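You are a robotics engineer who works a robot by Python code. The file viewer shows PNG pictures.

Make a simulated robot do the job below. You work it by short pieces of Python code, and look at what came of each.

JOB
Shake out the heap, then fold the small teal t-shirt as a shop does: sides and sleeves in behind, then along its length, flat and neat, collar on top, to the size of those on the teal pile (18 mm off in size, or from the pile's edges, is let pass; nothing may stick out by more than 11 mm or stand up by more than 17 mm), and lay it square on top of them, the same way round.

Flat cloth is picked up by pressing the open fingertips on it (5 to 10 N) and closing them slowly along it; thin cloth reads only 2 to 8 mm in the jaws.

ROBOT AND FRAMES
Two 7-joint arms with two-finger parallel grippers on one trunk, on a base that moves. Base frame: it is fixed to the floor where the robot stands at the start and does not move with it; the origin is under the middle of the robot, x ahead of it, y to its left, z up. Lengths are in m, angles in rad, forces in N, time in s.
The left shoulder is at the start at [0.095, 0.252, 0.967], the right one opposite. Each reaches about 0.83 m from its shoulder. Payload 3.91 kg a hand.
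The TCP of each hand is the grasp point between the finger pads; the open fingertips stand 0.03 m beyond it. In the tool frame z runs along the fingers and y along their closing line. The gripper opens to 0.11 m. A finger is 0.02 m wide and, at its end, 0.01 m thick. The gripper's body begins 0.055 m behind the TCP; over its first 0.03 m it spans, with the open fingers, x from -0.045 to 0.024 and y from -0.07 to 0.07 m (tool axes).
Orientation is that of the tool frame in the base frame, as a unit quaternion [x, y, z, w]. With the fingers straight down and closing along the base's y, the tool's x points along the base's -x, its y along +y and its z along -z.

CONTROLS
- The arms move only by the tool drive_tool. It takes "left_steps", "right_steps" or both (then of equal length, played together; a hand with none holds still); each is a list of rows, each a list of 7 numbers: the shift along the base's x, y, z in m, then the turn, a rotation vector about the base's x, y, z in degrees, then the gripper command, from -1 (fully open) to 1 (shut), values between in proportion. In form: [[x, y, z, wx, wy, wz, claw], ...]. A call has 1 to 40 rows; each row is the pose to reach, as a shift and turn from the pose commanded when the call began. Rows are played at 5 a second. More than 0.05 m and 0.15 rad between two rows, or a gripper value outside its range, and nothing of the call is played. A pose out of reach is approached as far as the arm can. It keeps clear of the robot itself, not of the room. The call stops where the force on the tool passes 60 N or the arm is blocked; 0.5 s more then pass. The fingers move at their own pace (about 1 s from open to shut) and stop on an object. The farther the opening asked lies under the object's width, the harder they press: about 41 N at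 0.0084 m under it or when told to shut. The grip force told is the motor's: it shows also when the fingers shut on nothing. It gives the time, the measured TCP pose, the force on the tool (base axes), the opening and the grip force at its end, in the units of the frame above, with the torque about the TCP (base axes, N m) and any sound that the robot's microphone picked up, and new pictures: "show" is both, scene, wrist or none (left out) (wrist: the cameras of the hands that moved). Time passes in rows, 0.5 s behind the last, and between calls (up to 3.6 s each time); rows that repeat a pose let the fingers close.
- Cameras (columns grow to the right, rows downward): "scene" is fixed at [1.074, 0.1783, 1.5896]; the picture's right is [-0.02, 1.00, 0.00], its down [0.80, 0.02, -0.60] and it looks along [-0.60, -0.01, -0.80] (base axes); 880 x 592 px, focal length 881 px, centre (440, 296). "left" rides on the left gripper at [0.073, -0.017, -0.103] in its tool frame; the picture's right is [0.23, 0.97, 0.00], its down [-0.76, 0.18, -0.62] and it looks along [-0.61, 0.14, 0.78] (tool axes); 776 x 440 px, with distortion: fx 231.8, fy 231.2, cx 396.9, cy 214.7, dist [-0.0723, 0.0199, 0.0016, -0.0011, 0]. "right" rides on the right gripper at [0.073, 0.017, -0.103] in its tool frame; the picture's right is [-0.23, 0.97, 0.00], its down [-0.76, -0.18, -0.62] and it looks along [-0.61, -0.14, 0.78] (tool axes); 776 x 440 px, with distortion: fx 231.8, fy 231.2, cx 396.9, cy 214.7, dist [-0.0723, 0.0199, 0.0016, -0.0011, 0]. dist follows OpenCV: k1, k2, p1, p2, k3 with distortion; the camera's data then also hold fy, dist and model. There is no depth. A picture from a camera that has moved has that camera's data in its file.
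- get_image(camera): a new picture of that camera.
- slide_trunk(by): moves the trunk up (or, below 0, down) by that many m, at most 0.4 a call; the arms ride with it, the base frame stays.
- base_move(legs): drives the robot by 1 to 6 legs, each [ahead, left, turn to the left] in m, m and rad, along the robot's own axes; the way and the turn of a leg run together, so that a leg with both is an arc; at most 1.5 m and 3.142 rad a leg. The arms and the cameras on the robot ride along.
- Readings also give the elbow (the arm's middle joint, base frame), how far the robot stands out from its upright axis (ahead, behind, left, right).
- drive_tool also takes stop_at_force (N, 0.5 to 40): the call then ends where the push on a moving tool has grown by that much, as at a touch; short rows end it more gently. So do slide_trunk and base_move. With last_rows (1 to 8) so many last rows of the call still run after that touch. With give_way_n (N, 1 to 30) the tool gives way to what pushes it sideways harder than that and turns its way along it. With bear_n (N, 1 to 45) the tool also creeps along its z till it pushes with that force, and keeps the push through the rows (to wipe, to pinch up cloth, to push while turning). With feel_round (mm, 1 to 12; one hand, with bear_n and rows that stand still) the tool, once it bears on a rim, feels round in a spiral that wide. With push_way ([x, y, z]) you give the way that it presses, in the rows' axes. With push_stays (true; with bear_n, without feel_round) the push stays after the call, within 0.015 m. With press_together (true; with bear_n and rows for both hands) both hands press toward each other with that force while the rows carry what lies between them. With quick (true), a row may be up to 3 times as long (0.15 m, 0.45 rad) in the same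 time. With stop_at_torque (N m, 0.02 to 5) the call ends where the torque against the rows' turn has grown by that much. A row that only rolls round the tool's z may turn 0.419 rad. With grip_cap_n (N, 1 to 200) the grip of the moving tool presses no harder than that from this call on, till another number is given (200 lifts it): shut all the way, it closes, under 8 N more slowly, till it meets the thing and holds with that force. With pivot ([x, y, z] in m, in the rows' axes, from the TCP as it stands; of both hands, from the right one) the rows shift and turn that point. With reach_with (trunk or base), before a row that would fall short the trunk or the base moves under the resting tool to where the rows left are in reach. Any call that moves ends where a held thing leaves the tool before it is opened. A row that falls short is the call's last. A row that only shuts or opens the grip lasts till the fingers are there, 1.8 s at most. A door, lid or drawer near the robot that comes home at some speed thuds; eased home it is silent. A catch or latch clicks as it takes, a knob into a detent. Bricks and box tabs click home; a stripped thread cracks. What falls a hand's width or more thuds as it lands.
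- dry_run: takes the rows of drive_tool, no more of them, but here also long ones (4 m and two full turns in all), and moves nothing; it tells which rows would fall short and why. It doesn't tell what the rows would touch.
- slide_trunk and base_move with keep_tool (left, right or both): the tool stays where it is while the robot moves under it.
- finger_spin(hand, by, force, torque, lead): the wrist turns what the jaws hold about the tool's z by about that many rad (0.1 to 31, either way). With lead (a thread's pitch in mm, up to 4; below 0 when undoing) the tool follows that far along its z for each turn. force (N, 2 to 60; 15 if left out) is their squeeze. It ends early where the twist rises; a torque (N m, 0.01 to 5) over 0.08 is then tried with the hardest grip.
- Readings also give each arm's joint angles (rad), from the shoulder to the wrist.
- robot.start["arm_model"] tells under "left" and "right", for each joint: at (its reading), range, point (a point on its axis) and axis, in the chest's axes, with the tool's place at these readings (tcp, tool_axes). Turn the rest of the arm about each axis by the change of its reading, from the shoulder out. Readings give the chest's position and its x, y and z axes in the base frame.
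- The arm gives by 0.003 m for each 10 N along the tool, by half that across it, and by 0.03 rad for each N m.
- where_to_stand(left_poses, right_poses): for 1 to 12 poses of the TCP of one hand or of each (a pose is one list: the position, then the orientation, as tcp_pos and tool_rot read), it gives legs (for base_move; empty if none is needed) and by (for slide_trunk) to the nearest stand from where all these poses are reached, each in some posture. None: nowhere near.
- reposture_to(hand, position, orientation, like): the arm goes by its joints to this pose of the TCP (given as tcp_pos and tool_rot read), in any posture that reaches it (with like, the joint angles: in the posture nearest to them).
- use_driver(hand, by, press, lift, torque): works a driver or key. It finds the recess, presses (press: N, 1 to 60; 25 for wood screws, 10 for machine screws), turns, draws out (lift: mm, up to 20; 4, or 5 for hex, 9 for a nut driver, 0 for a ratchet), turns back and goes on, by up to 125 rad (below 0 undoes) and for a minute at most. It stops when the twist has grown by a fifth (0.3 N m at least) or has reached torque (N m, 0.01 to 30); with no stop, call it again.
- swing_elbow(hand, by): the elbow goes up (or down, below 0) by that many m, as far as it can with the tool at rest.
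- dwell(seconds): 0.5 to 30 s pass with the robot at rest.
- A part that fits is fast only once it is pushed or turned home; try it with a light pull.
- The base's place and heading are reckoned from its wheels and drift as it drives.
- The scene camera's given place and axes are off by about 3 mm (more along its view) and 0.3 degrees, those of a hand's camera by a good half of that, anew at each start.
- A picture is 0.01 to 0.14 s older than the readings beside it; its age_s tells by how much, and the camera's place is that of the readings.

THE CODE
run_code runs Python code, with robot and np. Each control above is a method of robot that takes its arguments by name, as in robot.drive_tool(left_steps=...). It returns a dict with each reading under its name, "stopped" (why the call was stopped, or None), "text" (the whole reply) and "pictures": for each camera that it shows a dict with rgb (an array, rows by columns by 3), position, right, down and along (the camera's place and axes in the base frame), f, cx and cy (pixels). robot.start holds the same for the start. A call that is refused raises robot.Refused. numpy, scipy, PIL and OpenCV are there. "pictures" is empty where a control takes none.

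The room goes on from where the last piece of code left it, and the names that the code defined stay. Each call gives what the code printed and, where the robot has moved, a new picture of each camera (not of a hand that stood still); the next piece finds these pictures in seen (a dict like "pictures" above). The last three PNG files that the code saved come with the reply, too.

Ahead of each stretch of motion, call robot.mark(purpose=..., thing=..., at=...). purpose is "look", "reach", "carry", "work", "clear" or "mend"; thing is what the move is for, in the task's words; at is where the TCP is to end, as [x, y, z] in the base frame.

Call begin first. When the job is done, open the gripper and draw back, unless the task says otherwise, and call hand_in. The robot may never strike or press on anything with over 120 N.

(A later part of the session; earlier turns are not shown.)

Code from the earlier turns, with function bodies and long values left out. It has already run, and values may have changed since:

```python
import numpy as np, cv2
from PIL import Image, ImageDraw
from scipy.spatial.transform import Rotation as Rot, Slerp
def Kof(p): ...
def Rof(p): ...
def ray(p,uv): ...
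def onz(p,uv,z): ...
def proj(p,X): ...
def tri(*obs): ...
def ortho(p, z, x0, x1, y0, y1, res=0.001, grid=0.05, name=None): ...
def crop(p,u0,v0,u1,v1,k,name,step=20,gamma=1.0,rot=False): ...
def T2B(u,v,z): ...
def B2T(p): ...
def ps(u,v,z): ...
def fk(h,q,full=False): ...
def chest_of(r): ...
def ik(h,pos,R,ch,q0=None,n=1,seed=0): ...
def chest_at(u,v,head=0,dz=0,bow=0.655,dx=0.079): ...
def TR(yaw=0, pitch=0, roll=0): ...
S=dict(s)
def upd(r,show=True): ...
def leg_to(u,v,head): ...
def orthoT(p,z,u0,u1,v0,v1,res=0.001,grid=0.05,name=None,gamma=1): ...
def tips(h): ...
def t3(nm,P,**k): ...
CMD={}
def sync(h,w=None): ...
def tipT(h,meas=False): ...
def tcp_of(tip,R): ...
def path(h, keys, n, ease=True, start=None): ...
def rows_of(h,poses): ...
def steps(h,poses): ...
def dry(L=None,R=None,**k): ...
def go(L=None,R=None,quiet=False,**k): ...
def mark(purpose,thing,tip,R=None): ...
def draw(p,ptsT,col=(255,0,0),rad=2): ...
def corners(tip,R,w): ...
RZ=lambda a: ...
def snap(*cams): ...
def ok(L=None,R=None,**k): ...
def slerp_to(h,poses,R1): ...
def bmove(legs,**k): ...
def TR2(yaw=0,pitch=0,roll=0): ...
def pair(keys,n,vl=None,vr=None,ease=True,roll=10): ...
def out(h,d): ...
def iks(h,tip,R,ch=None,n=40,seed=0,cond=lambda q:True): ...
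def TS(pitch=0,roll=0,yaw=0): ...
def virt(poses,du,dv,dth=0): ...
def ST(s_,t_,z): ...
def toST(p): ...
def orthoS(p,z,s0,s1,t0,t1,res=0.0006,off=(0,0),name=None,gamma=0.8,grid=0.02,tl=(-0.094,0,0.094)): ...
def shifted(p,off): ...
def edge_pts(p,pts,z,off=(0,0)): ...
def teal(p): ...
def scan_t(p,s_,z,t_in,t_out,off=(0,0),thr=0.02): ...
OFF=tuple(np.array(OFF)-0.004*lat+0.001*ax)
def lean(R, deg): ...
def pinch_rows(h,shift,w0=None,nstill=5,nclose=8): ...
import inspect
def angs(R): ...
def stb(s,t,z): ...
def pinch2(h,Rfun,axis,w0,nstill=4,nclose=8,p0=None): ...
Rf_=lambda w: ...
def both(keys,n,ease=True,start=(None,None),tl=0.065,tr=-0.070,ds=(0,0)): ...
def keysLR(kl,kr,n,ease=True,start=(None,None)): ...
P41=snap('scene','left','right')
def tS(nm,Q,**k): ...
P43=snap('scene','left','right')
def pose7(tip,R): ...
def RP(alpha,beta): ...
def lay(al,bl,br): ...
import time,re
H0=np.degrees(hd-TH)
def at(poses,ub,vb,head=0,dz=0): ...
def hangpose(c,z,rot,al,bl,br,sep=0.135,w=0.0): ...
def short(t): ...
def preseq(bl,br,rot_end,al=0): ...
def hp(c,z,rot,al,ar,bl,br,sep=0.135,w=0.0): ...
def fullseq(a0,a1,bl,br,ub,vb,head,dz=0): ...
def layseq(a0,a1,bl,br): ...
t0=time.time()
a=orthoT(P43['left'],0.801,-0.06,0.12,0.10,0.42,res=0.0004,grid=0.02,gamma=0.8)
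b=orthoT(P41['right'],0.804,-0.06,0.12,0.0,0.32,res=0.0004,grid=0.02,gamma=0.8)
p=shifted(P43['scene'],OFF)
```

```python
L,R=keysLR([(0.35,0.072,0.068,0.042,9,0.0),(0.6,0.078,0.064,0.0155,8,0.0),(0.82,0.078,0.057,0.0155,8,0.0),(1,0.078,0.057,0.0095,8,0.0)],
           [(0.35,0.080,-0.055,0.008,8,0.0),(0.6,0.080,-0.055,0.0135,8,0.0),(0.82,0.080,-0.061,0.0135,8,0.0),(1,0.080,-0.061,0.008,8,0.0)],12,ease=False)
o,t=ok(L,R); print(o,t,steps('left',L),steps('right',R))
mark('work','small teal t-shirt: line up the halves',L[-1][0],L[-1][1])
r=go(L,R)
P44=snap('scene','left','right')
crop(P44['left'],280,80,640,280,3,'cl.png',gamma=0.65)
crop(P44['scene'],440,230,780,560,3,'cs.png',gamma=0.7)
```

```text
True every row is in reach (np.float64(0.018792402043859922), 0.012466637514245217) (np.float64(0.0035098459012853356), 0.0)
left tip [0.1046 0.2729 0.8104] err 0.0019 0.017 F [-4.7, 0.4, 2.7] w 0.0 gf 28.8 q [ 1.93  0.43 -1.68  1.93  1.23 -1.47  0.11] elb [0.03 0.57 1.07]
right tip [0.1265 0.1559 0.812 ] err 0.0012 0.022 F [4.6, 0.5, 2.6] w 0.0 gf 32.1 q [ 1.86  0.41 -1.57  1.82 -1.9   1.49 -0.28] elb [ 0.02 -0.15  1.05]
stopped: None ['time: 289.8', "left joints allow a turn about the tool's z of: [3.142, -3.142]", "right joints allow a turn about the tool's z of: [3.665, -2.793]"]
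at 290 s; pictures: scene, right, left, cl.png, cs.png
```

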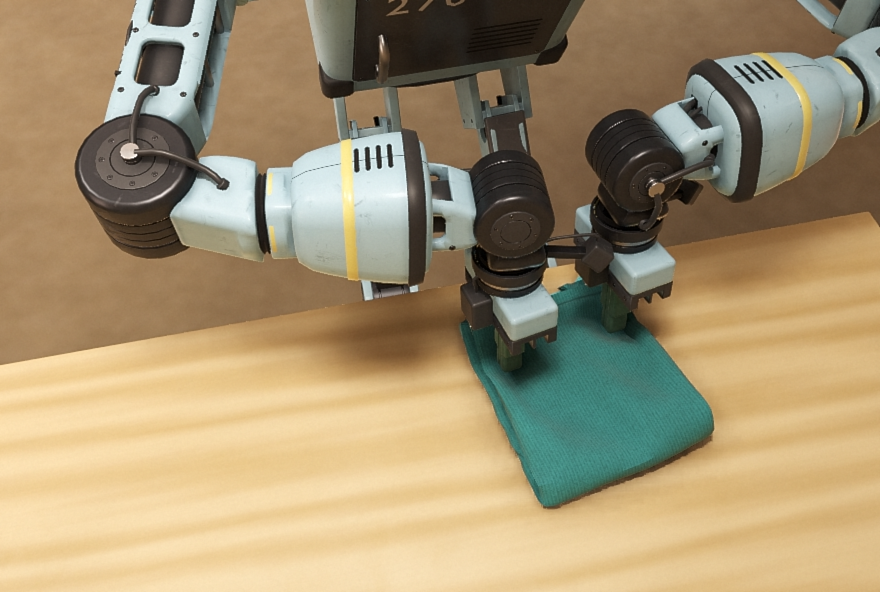

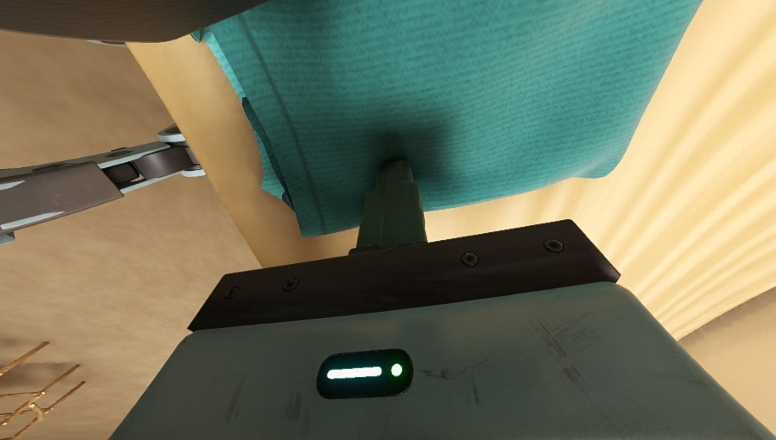

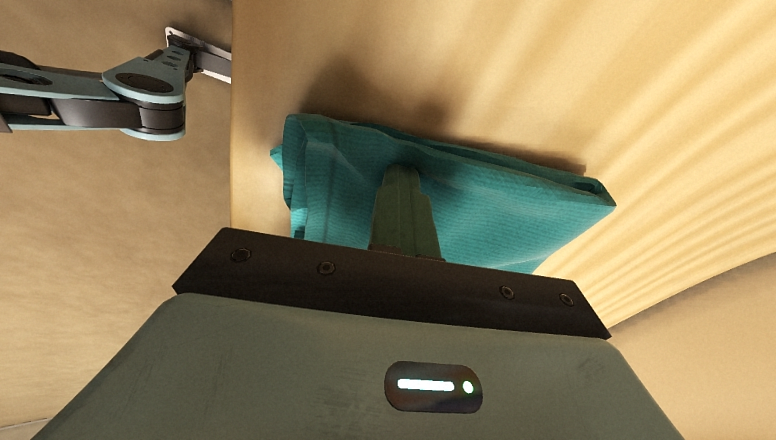

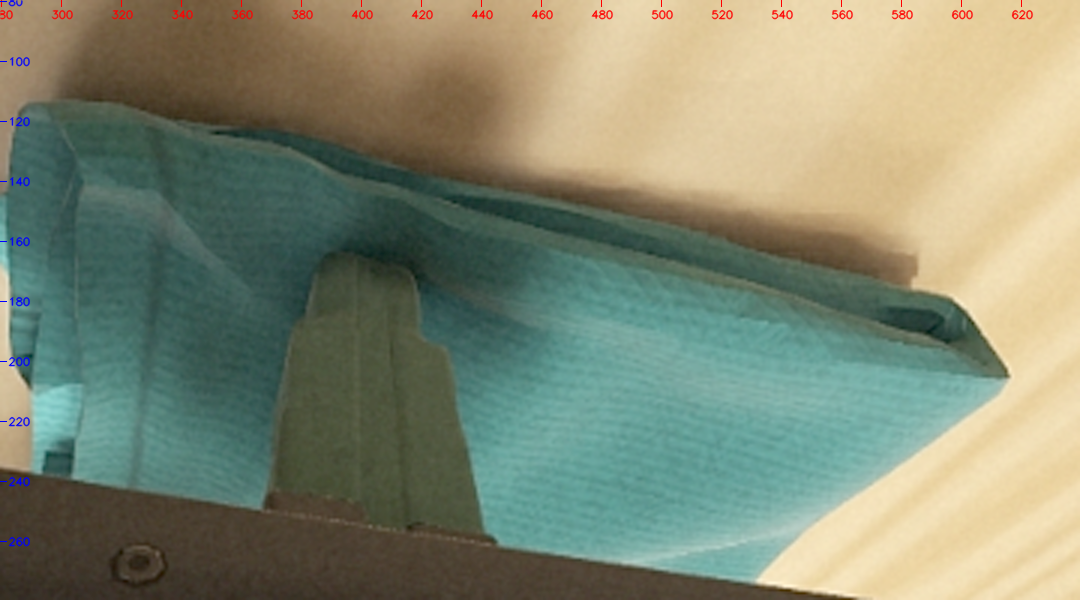

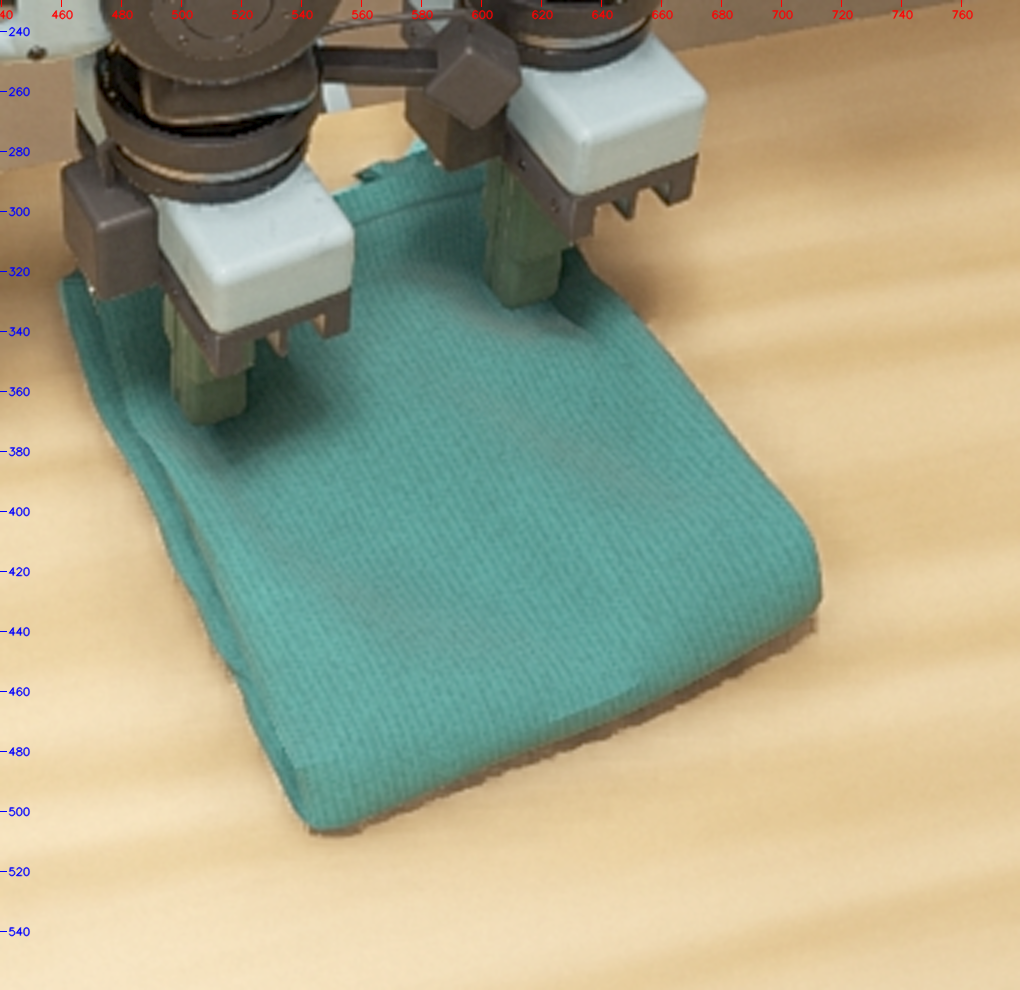

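```python
pl,pr=tipT('left'),tipT('right'); c=(pl+pr)/2; c[2]=0
Qd=RZ(-6.5); sh=np.array([-0.0785,0,0])
def mv(p,f): return c+RZ(-6.5*f).apply(p-c)+sh*f
RL_=TS(8,-9,-90); RR_=TS(8,9,-90)
L=path('left',[(1,pl+[0,0,0.0005],RL_,0)],2,ease=False); R=path('right',[(1,pr+[0,0,0.0005],RR_,0)],2,ease=False)
xs=np.arange(1,11)/10; xs=0.4*xs+0.6*(0.5-0.5*np.cos(np.pi*xs))
L+=[(mv(pl+[0,0,0.0005],f),RZ(-6.5*f)*RL_,0) for f in xs]; R+=[(mv(pr+[0,0,0.0005],f),RZ(-6.5*f)*RR_,0) for f in xs]
o,t=ok(L,R); print(o,t,steps('left',L),steps('right',R),L[-1][0],R[-1][0])
if o:
    mark('work','small teal t-shirt: slide its collar end over the table edge',R[-1][0],R[-1][1])
    r=go(L,R)
    P45=snap('scene','left','right')
    crop(P45['scene'],420,160,760,490,3,'cs.png',gamma=0.7)
    crop(P45['left'],250,80,640,280,3,'cl.png',gamma=0.65)
```

```text
True every row is in reach (np.float64(0.009474392070682054), 0.07853981633974484) (np.float64(0.011376293930980958), 0.07853981633974487) [0.0337 0.2737 0.8095] [0.0412 0.1559 0.812 ]
left tip [0.0341 0.2738 0.8112] err 0.0017 0.005 F [1.4, 0.3, 3.9] w 0.0 gf 28.8 q [ 1.87  0.57 -1.68  2.22  1.14 -1.37  0.16] elb [0.   0.61 1.05]
right tip [0.0408 0.1555 0.8124] err 0.0007 0.004 F [1.3, -0.1, 1.4] w 0.0 gf 31.8 q [ 1.76  0.54 -1.54  2.17 -2.    1.45  0.01] elb [ 0.   -0.19  1.02]
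stopped: None ['time: 292.6', "left joints allow a turn about the tool's z of: [3.316, -3.316]", "right joints allow a turn about the tool's z of: [3.316, -3.142]"]
at 293 s; pictures: scene, right, left, cs.png, cl.png
```

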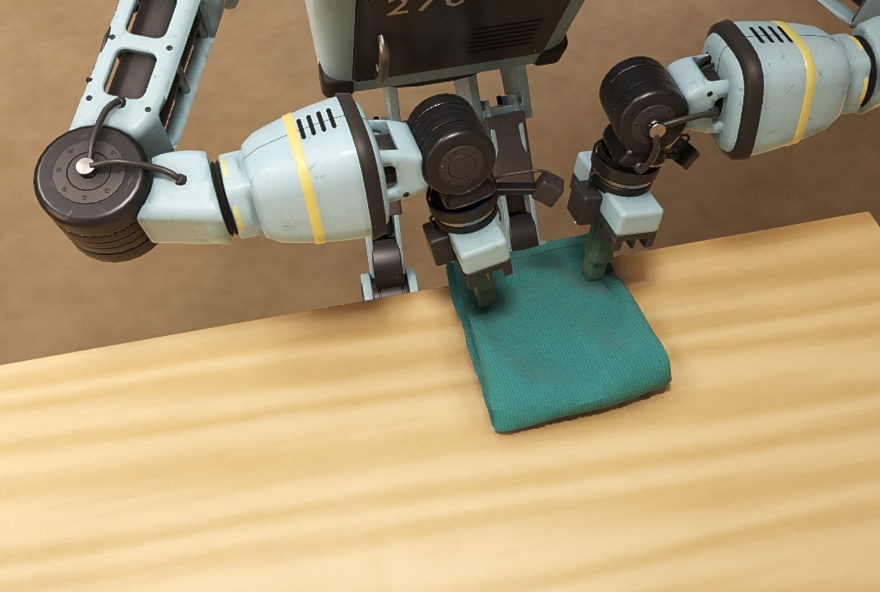

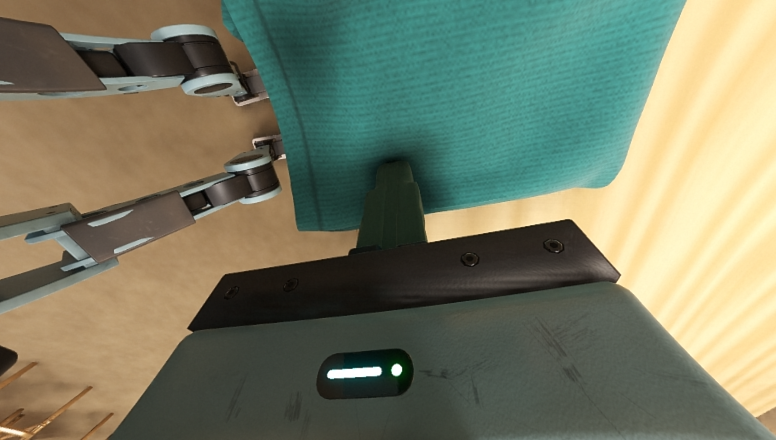

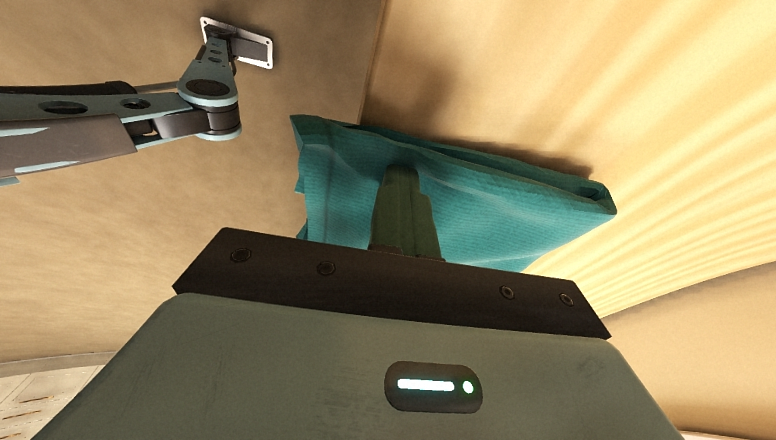

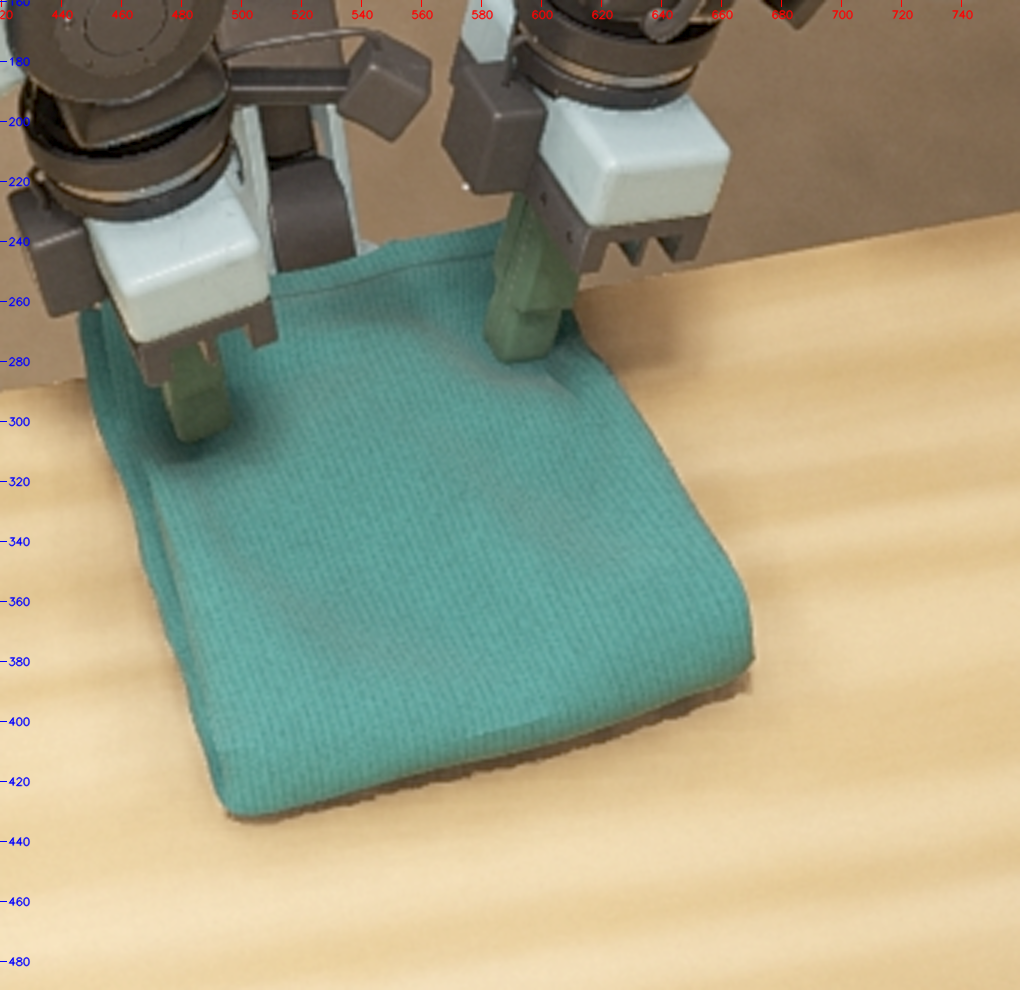

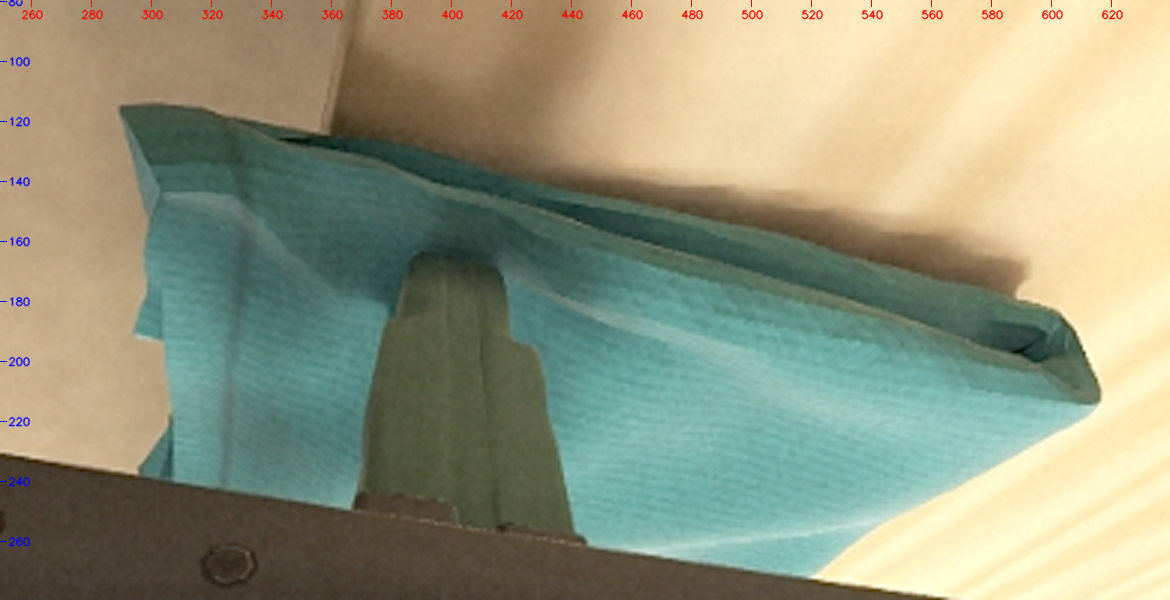

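```python
def camclear(l,r):
    # least gap between the right hand's camera and the left hand
    pc=tcp_of(r[0],r[1])+r[1].apply([0.073,0.017,-0.103]); q=l[1].inv().apply(pc-tcp_of(l[0],l[1]))
    def box(lo,hi): return np.linalg.norm(np.maximum(0,np.maximum(np.array(lo)-q,q-np.array(hi))))
    cyl=np.hypot(max(0,np.hypot(q[0],q[1])-0.045),max(0,q[2]+0.10,-0.27-q[2]))
    return min(box([-0.047,-0.025,-0.105],[0,0.025,-0.055]),box([-0.024,-0.07,-0.105],[0.024,0.07,-0.055]),box([-0.012,-0.06,-0.06],[0.012,0.06,0.03]),cyl)-0.018
def cc(L,R): return round(min(camclear(a,b) for a,b in zip(L,R)),4)
print('touching case',camclear((ST(0.078,0.057,0.809),TS(8,0,-90)),(ST(0.08,-0.061,0.8115),TS(8,0,-90))),'now',camclear((tipT('left'),CMD['left'][1]),(tipT('right'),CMD['right'][1])))
p=shifted(P45['scene'],OFF)
print([B2T(onz(p,px,z)).round(4) for px,z in[((497,433),0.815),((585,414),0.815),((670,383),0.815),((446,264),0.806),((466,350),0.81),((640,315),0.82)]])
BL,BR=28,16
def grip_seq(pit):
    L=[((0.0,0.28,0.87),TR2(-90,20,-14),0.03)];R=[((0.0,0.15,0.87),TR2(-90,20,0),0.03)]
    L2=[];R2=[]
    for (u,z,p_,w) in((-0.10,0.81,pit,0.09),(-0.008,0.80,pit,0.09),(-0.008,0.812,pit,0),(-0.005,0.90,pit*0.6,0),(0.0,1.0,pit*.3,0),(0.02,1.10,10,0)):
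        a,b=hp((u,0.212),z,0,-p_,-p_,BL,BR,sep=0.137,w=w); L2.append(a);R2.append(b)
    return L,R,L2,R2
for pit in(80,):
  for ub in(-0.50,-0.55,-0.60):
    res=[]
    for vb in(0.21,0.28):
        L,R,L2,R2=grip_seq(pit)
        o,t=ok(L+at(L2,ub,vb,0),R+at(R2,ub,vb,0)); res.append((vb,'OK' if o else [(a[0],b,c[-22:]) for a,b,c in short(t)]))
    print(pit,ub,res,cc(L2,R2))
for vb in(-0.33,-0.37,-0.41):
    l,r_=fullseq((55,15),(58,40),BL,BR,-0.16,vb,10); o,t=ok(l,r_); print(vb,o,short(t),cc(l,r_))
```

```text
touching case -0.017845668837579706 now 0.023550799476497842
[array([0.2064, 0.1201, 0.815 ]), array([0.2049, 0.2115, 0.815 ]), array([0.1892, 0.3081, 0.815 ]), array([-0.0216,  0.1202,  0.806 ]), array([0.101 , 0.1141, 0.81  ]), array([0.1042, 0.3061, 0.82  ])]
80 -0.5 [(0.21, [('l', '1, 2, 3', '(1 is at the shoulder)'), ('r', '2, 3', " meet the robot's body")]), (0.28, [('l', '1, 2', '(1 is at the shoulder)'), ('r', '2, 3, 4', '(1 is at the shoulder)')])] 0.0125
80 -0.55 [(0.21, [('l', '1, 2', '(1 is at the shoulder)'), ('r', '2', " meet the robot's body")]), (0.28, [('l', '1, 2', '(1 is at the shoulder)'), ('r', '2', '(1 is at the shoulder)')])] 0.0125
80 -0.6 [(0.21, [('l', '1, 2', '(1 is at the shoulder)')]), (0.28, [('l', '1, 2', '(1 is at the shoulder)')])] 0.0125
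-0.33 True [] 0.0073
-0.37 True [] 0.0073
-0.41 False [('right', '10', "the arm would meet the robot's body")] 0.0073
at 293 s; pictures: scene
```

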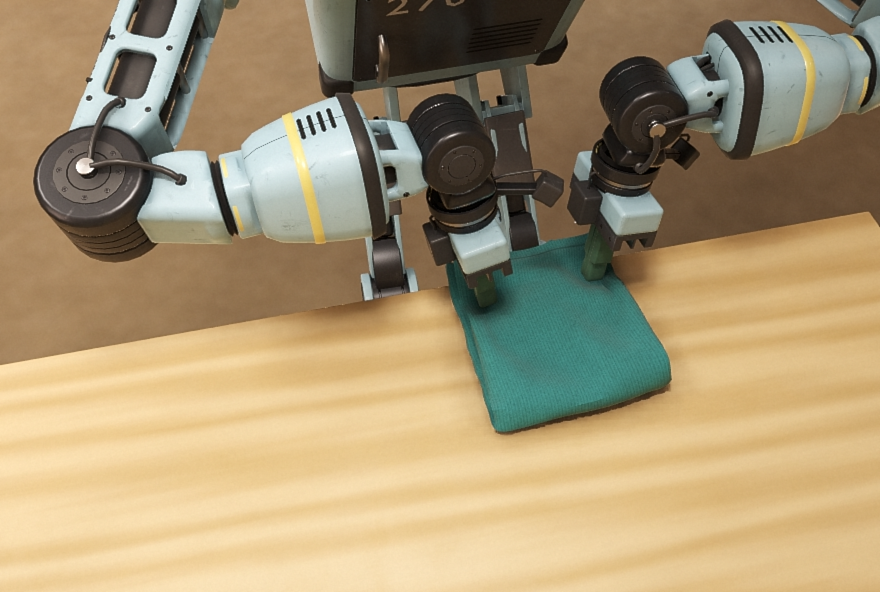

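```python
BL,BR=28,15
Lup=(np.array([0.06,0.278,0.875]),TR2(-90,14,-14),0.0);Rup=(np.array([0.065,0.150,0.875]),TR2(-90,14,3),0.0)
for pit in(70,80):
  for ub in(-0.55,-0.58,-0.61):
    res=[]
    for vb in(0.15,0.21):
        L2=[];R2=[]
        for (u,z,p_,w) in((-0.11,0.86,pit*.55,0.05),(-0.075,0.805,pit,0.09),(-0.008,0.80,pit,0.09),(-0.008,0.812,pit,0),(-0.005,0.90,pit*0.6,0),(0.0,1.0,pit*.3,0),(0.0,1.10,10,0)):
            a,b=hp((u,0.212),z,0,-p_,-p_,BL,BR,sep=0.137,w=w); L2.append(a);R2.append(b)
        o,t=ok([Lup]+at(L2,ub,vb,0),[Rup]+at(R2,ub,vb,0)); res.append((vb,'OK' if o else [(a[0],b,c[-32:]) for a,b,c in short(t)]))
    print(pit,ub,res,cc([Lup]+L2,[Rup]+R2))
orthoT(robot.start['pictures']['scene'],0.0,-1.6,0.0,-1.0,1.0,res=0.003,grid=0.2,name='o.png');
```

```text
70 -0.55 [(0.15, 'OK'), (0.21, 'OK')] 0.0149
70 -0.58 [(0.15, 'OK'), (0.21, 'OK')] 0.0149
70 -0.61 [(0.15, [('r', '8', " arm would meet the robot's body")]), (0.21, 'OK')] 0.0149
80 -0.55 [(0.15, [('r', '3', " arm would meet the robot's body")]), (0.21, 'OK')] 0.0149
80 -0.58 [(0.15, 'OK'), (0.21, 'OK')] 0.0149
80 -0.61 [(0.15, [('r', '8', " arm would meet the robot's body")]), (0.21, 'OK')] 0.0149
at 293 s; pictures: scene, o.png
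```

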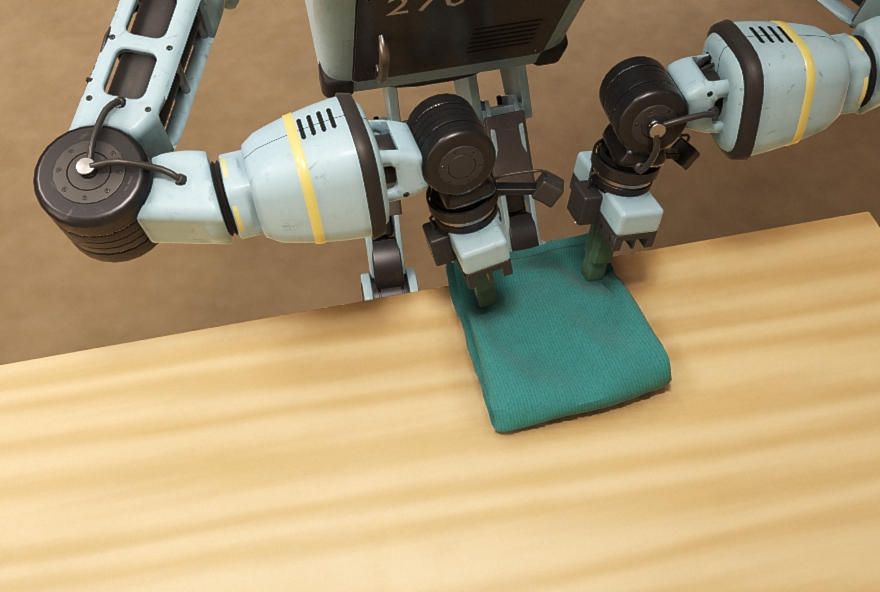

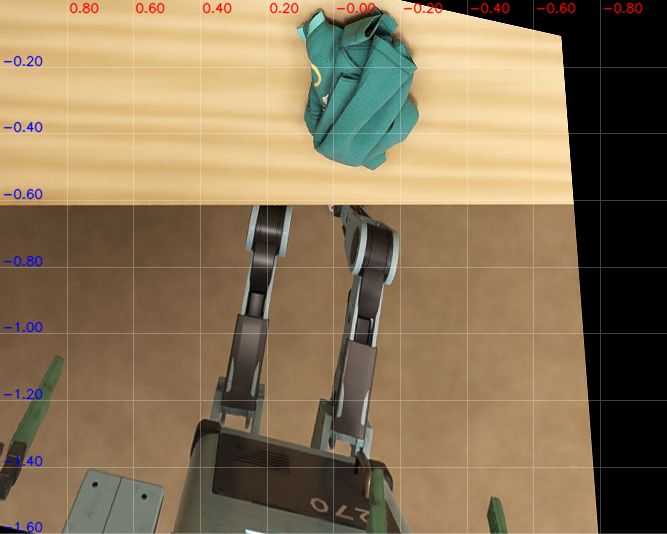

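```python
L=path('left',[(0.5,tipT('left')+[0.003,0,0.035],None,0),(1,Lup[0],Lup[1],0.01)],4)
R=path('right',[(0.5,tipT('right')+[0.003,0,0.035],None,0),(1,Rup[0],Rup[1],0.01)],4)
o,t=ok(L,R); print(o,t,steps('left',L),steps('right',R),cc(L,R))
PG=75
pre=hp((-0.082,0.211),0.803,0,-PG,-PG,BL,BR,sep=0.137,w=0.09)
mark('reach','collar end of the folded t-shirt',pre[1][0],pre[1][1])
r=go(L,R)
r=bmove([leg_to(-0.56,0.20,0)])
mid=hp((-0.115,0.209),0.85,0,-PG*.55,-PG*.55,BL*.8,BR*.7,sep=0.135,w=0.055)
L=path('left',[(0.5,*mid[0]),(1,*pre[0])],11); R=path('right',[(0.5,*mid[1]),(1,*pre[1])],11)
o,t=ok(L,R); print(o,t,steps('left',L),steps('right',R),cc(L,R))
if o:
    r=go(L,R)
    P46=snap('scene','left','right')
    crop(P46['scene'],400,140,740,470,3,'cs.png',gamma=0.7)
```

```text
True every row is in reach (np.float64(0.021212418062373582), 0.0909111842995614) (np.float64(0.020770661600451414), 0.09816279725173152) 0.0236
left tip [0.0594 0.278  0.8757] err 0.0009 0.004 F [0.4, -0.1, -0.1] w 0.0099 gf 0.1 q [ 1.97  0.66 -1.58  2.28  1.21 -1.33  0.05] elb [-0.01  0.64  1.09]
right tip [0.0645 0.1501 0.8752] err 0.0004 0.005 F [0.1, -0.2, 0.2] w 0.0099 gf 0.0 q [ 1.92  0.47 -1.5   2.17 -1.93  1.62  0.1 ] elb [ 0.02 -0.17  1.07]
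stopped: None ['time: 294.0', "left joints allow a turn about the tool's z of: [3.142, -3.316]", "right joints allow a turn about the tool's z of: [2.967, -3.142]"]
left [-0.1513  0.2687  0.8758] [0.1, 0.0, 0.2] 0.0099
right [-0.1473  0.1407  0.8754] [0.3, -0.1, 0.5] 0.0099
base [-0.5654  0.1996  0.    ] -0.4764225785575478 stopped None
True every row is in reach (np.float64(0.014109816790822148), 0.13848761985379268) (np.float64(0.014082826531561987), 0.13784748065457716) 0.0149
left tip [-0.0818  0.2788  0.8026] err 0.0009 0.007 F [0.7, 0.1, 0.2] w 0.0901 gf 0.1 q [ 1.42  0.8  -1.81  2.17 -0.7  -1.01  0.31] elb [-0.3   0.67  0.96]
right tip [-0.0814  0.1427  0.8026] err 0.0007 0.005 F [0.4, -0.5, -0.1] w 0.0901 gf 0.1 q [ 2.02 -0.14 -2.42  1.92 -2.66  1.98  1.02] elb [-0.17  0.01  1.08]
stopped: None ['time: 298.7', "left joints allow a turn about the tool's z of: [3.84, -5.061]", "right joints allow a turn about the tool's z of: [1.92, -0.524]"]
at 299 s; pictures: scene, right, left, cs.png
```

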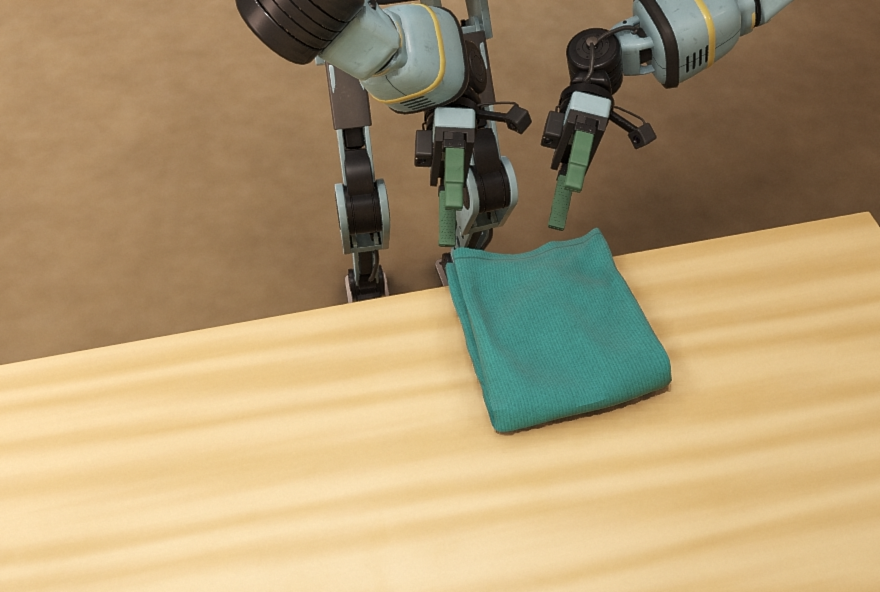

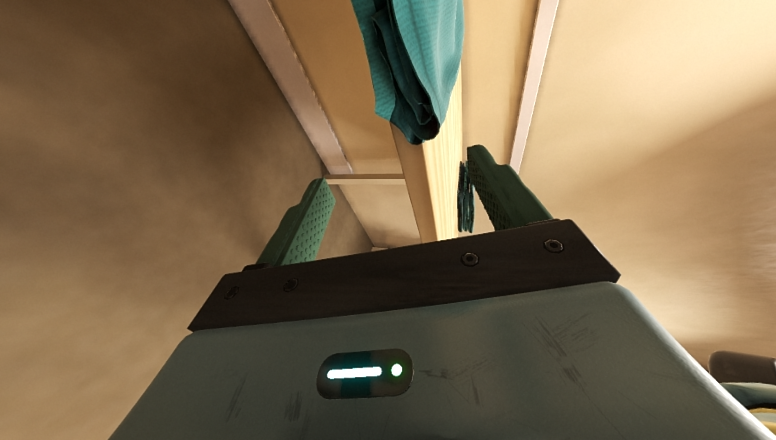

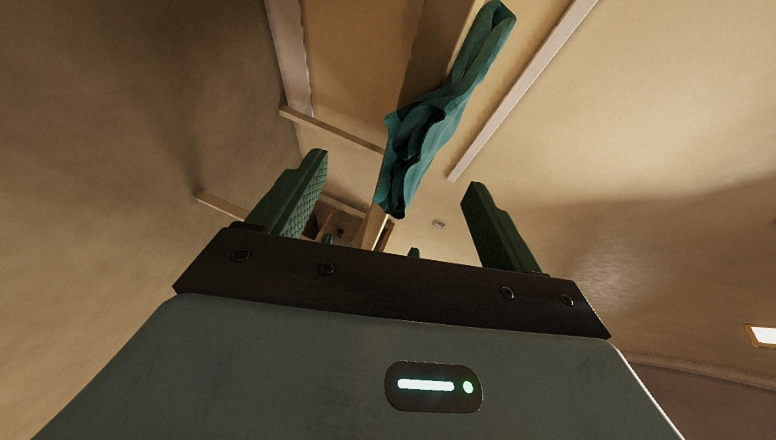

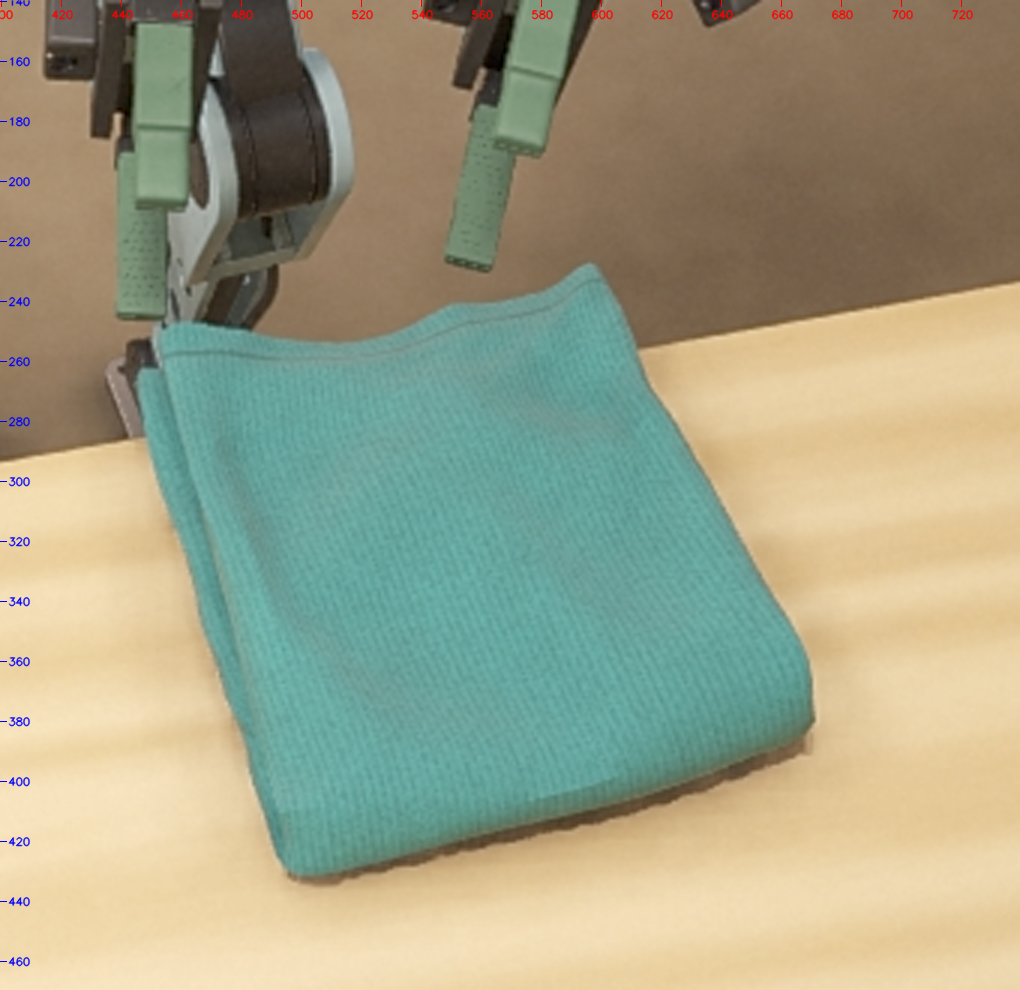

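```python
crop(P46['right'],330,0,500,190,6,'cr.png',gamma=0.6)
crop(P46['left'],350,0,530,230,5,'cl.png',gamma=0.5)
crop(P46['right'],430,140,500,250,8,'cp.png',gamma=0.6)
for h in('left','right'): print(h,B2T(P46[h]['position']))
```

```text
left [-0.1681  0.4047  0.8079]
right [-0.1841  0.2467  0.8479]
at 299 s; pictures: cr.png, cl.png, cp.png
```

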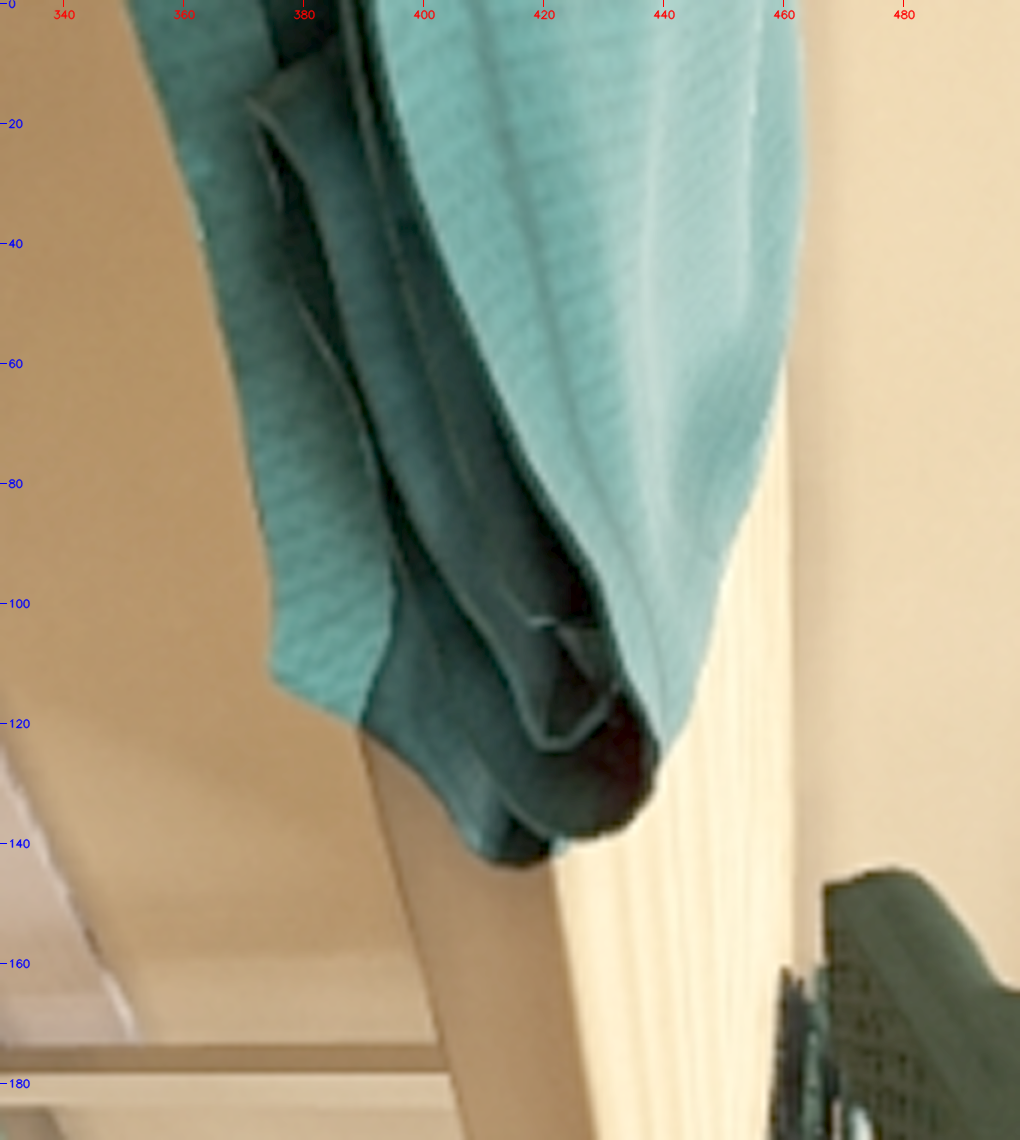

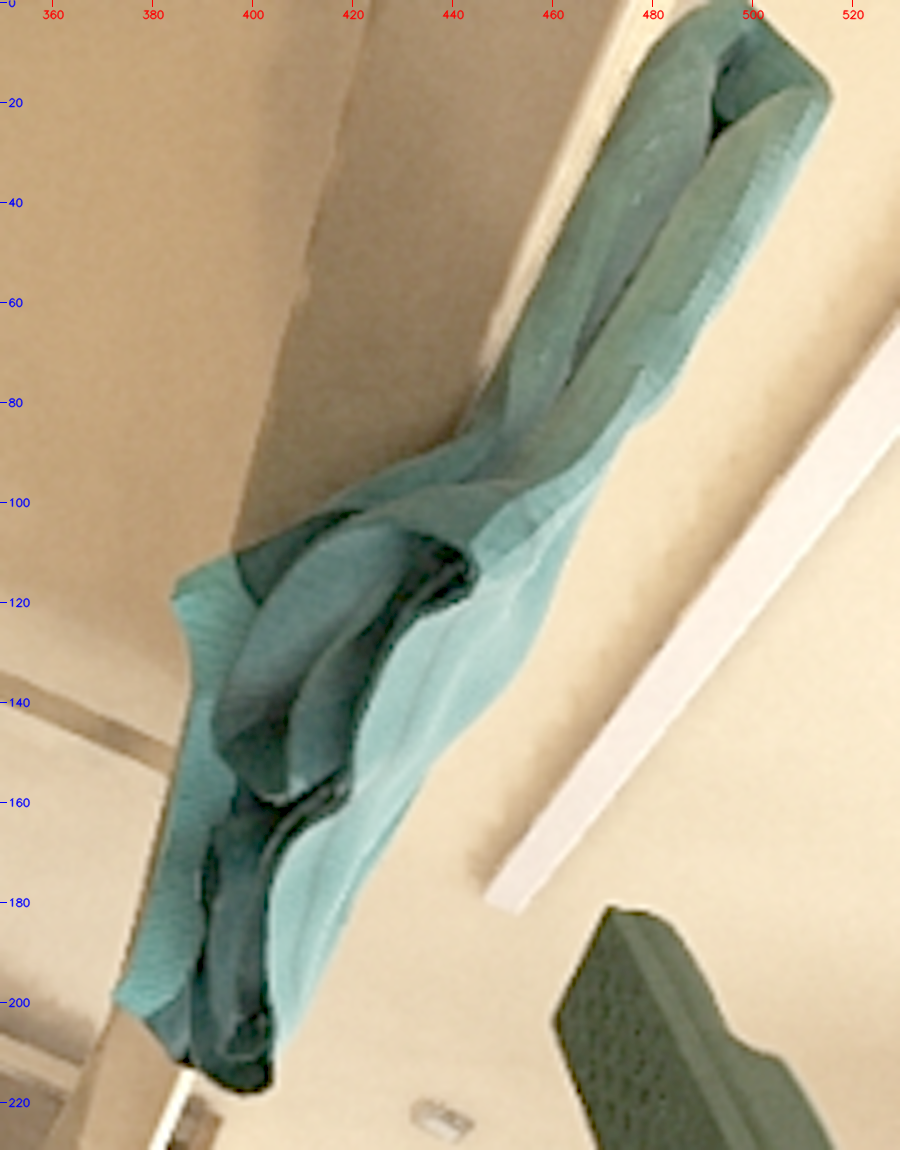

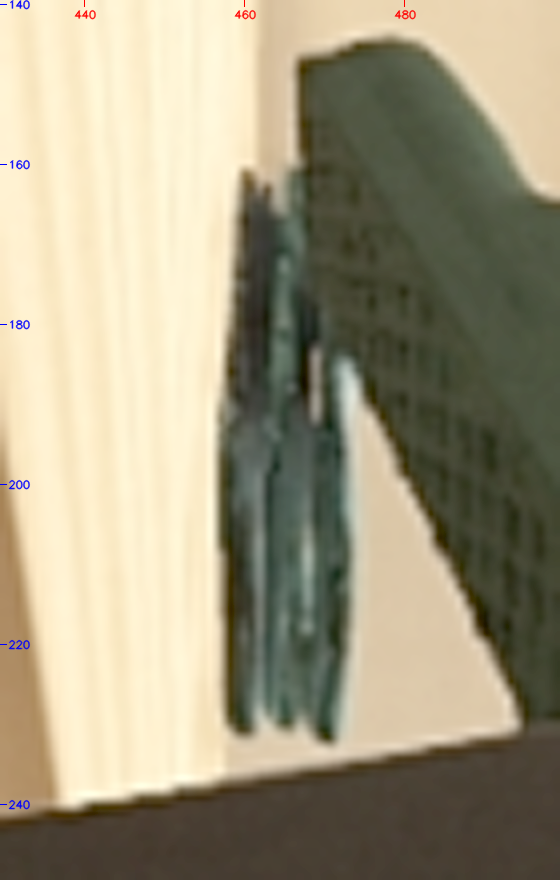

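```python
Q={'scene':shifted(P46['scene'],OFF),'left':P46['left'],'right':P46['right']}
t3('R neck tip',Q,left=(372,199.5),right=(374,112))
t3('R hem corner top',Q,left=(403,216),right=(439,128))
t3('R hem corner top',Q,scene=(454,248),right=(439,128))
t3('R hem corner top',Q,scene=(454,248),left=(403.5,214))
t3('R shoulder',Q,scene=(446,263),right=(417,143))
t3('R shoulder',Q,left=(386,211),right=(415,143))
t3('L hem corner',Q,scene=(597,228),left=(443,111))
t3('L fold top',Q,scene=(667,357),left=(516,18))
t3('R flap corner',Q,left=(392,167),right=(371,16))
# table edge: lines seen by each hand camera, cut with z
def ray(p,uv):
    X=np.array(onz(p,uv,0.0 if True else 0)); d=X-np.array(p['position']); return d/np.linalg.norm(d)
for px in[(421.5,143),(428,188),(437,240)]: print('edge R',B2T(onz(Q['right'],px,0.8035)).round(4),B2T(onz(Q['right'],px,0.802)).round(4))
for h in('left','right'):
    for nm,P_ in(('edge',(0.003,0.35,0.802)),('edge',(0.003,0.1,0.802)),('edge',(0.003,-0.2,0.802))): print(h,P_,proj(Q[h],T2B(*P_)).round(1))
for nm,h,px,u_ in(('L neck tip','left',(384,119),-0.04),('L shoulder','left',(421,102),-0.03),('L neck tip','left',(384,119),-0.03)):
    p=Q[h]; c0=B2T(p['position']); 
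    X=B2T(onz(p,px,0.78)); d=X-c0; print(nm,(c0+d*(u_-c0[0])/d[0]).round(4))
```

```text
R neck tip [-0.0513  0.1709  0.786 ] [0.0013, 0.0013]
R hem corner top [-0.0453  0.1513  0.8264] [0.0009, 0.0009]
R hem corner top [-0.0248  0.1335  0.825 ] [0.0036, 0.0036]
R hem corner top [-0.0301  0.1301  0.8253] [0.0025, 0.0025]
R shoulder [-0.0234  0.1218  0.8043] [0.0012, 0.0012]
R shoulder [-0.0407  0.1357  0.8055] [0.0017, 0.0017]
L hem corner [-0.0328  0.3025  0.8127] [0.0025, 0.0025]
L fold top [0.1784 0.2968 0.8505] [0.0041, 0.0041]
R flap corner [-0.033   0.2175  0.7939] [0.0014, 0.0014]
Traceback (most recent call last):
  File "code141", line 13, in ray
    X=np.array(onz(p,uv,0.0 if True else 0)); d=X-np.array(p['position']); return d/np.linalg.norm(d)
               ~~~^^^^^^^^^^^^^^^^^^^^^^^^^
  File "code141", line 13, in ray
    X=np.array(onz(p,uv,0.0 if True else 0)); d=X-np.array(p['position']); return d/np.linalg.norm(d)
               ~~~^^^^^^^^^^^^^^^^^^^^^^^^^
  File "code141", line 13, in ray
    X=np.array(onz(p,uv,0.0 if True else 0)); d=X-np.array(p['position']); return d/np.linalg.norm(d)
               ~~~^^^^^^^^^^^^^^^^^^^^^^^^^
RecursionError: maximum recursion depth exceeded
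at 299 s; pictures: none, as the robot has not moved
```

```python
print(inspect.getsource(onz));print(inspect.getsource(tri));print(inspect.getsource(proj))
def ray(p,uv):
    K=np.array([[p['f'],0,p['cx']],[0,p.get('fy',p['f']),p['cy']],[0,0,1]],float); D=np.array(p.get('dist',[0,0,0,0,0]) if p.get('dist') is not None else [0]*5,float)
    x=cv2.undistortPointsIter(np.array([[uv]],float),K,D,None,None,(3,50,1e-9))[0,0]
    d=x[0]*np.array(p['right'])+x[1]*np.array(p['down'])+np.array(p['along']); return d/np.linalg.norm(d)
X=onz(Q['right'],(421.5,143),0.8); print(proj(Q['right'],np.array(X)))
t3('R neck tip',Q,left=(372,199.5),right=(374,112))
for px in[(421.5,143),(428,188),(437,240)]: print('edge R',B2T(onz(Q['right'],px,0.8035)).round(4),B2T(onz(Q['right'],px,0.802)).round(4))
for h in('left','right'):
    for P_ in((0.003,0.35,0.802),(0.003,0.1,0.802),(0.003,-0.2,0.802)): print(h,P_,proj(Q[h],T2B(*P_)).round(1))
def onu(p,px,u_):
    c0=B2T(p['position']); d=B2T(np.array(p['position'])+ray(p,px))-c0; return (c0+d*(u_-c0[0])/d[0]).round(4)
print('L neck tip',onu(Q['left'],(384,119),-0.045),onu(Q['left'],(384,119),-0.035),'L shoulder',onu(Q['left'],(421,102),-0.03))
print('edge pts',onu(Q['left'],(447,68),0.003),onu(Q['left'],(387,215),0.003),onu(Q['right'],(421.5,143),0.003),onu(Q['right'],(390,122),0.003))
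```

```text
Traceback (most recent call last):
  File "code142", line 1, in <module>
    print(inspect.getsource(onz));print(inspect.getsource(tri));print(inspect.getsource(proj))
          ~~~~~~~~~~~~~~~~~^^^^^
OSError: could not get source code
at 299 s; pictures: none, as the robot has not moved
```

```python
def ray(p,uv):
    K=np.array([[p['f'],0,p['cx']],[0,p.get('fy',p['f']),p['cy']],[0,0,1]],float); D=np.array(p.get('dist',[0,0,0,0,0]) if p.get('dist') is not None else [0]*5,float)
    x=cv2.undistortPointsIter(np.array([[uv]],float),K,D,None,None,(3,50,1e-9))[0,0]
    d=x[0]*np.array(p['right'])+x[1]*np.array(p['down'])+np.array(p['along']); return d/np.linalg.norm(d)
X=onz(Q['right'],(421.5,143),0.8); print(proj(Q['right'],np.array(X)))
t3('R neck tip',Q,left=(372,199.5),right=(374,112))
for px in[(421.5,143),(428,188),(437,240)]: print('edge R',B2T(onz(Q['right'],px,0.8035)).round(4),B2T(onz(Q['right'],px,0.802)).round(4))
for h in('left','right'):
    for P_ in((0.003,0.35,0.802),(0.003,0.1,0.802),(0.003,-0.2,0.802)): print(h,P_,proj(Q[h],T2B(*P_)).round(1))
def onu(p,px,u_):
    c0=B2T(p['position']); d=B2T(np.array(p['position'])+ray(p,px))-c0; return (c0+d*(u_-c0[0])/d[0]).round(4)
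print('L neck tip',onu(Q['left'],(384,119),-0.045),onu(Q['left'],(384,119),-0.035),'L shoulder',onu(Q['left'],(421,102),-0.03))
print('edge pts',onu(Q['left'],(447,68),0.003),onu(Q['left'],(387,215),0.003),onu(Q['right'],(421.5,143),0.003),onu(Q['right'],(390,122),0.003))
# scene offset from the fingertips
p=P46['scene']
for h,pxs in(('left',((572,189),(556,228))),('right',((453,208),(447,245)))):
    Rm_=Rot.from_quat(S[h+'_tool_rot']); 
    for sg,px in zip((1,-1),pxs):
        X=np.array(S[h+'_tcp_pos'])+Rm_.apply([0,sg*0.05,0.03]); Y=onz(p,px,X[2]); print(h,sg,B2T(X).round(4),(B2T(X)-B2T(Y)).round(4))
```

```text
Traceback (most recent call last):
  File "code143", line 5, in <module>
    X=onz(Q['right'],(421.5,143),0.8); print(proj(Q['right'],np.array(X)))
IndexError: too many indices for array: array is 1-dimensional, but 2 were indexed
at 299 s; pictures: none, as the robot has not moved
```

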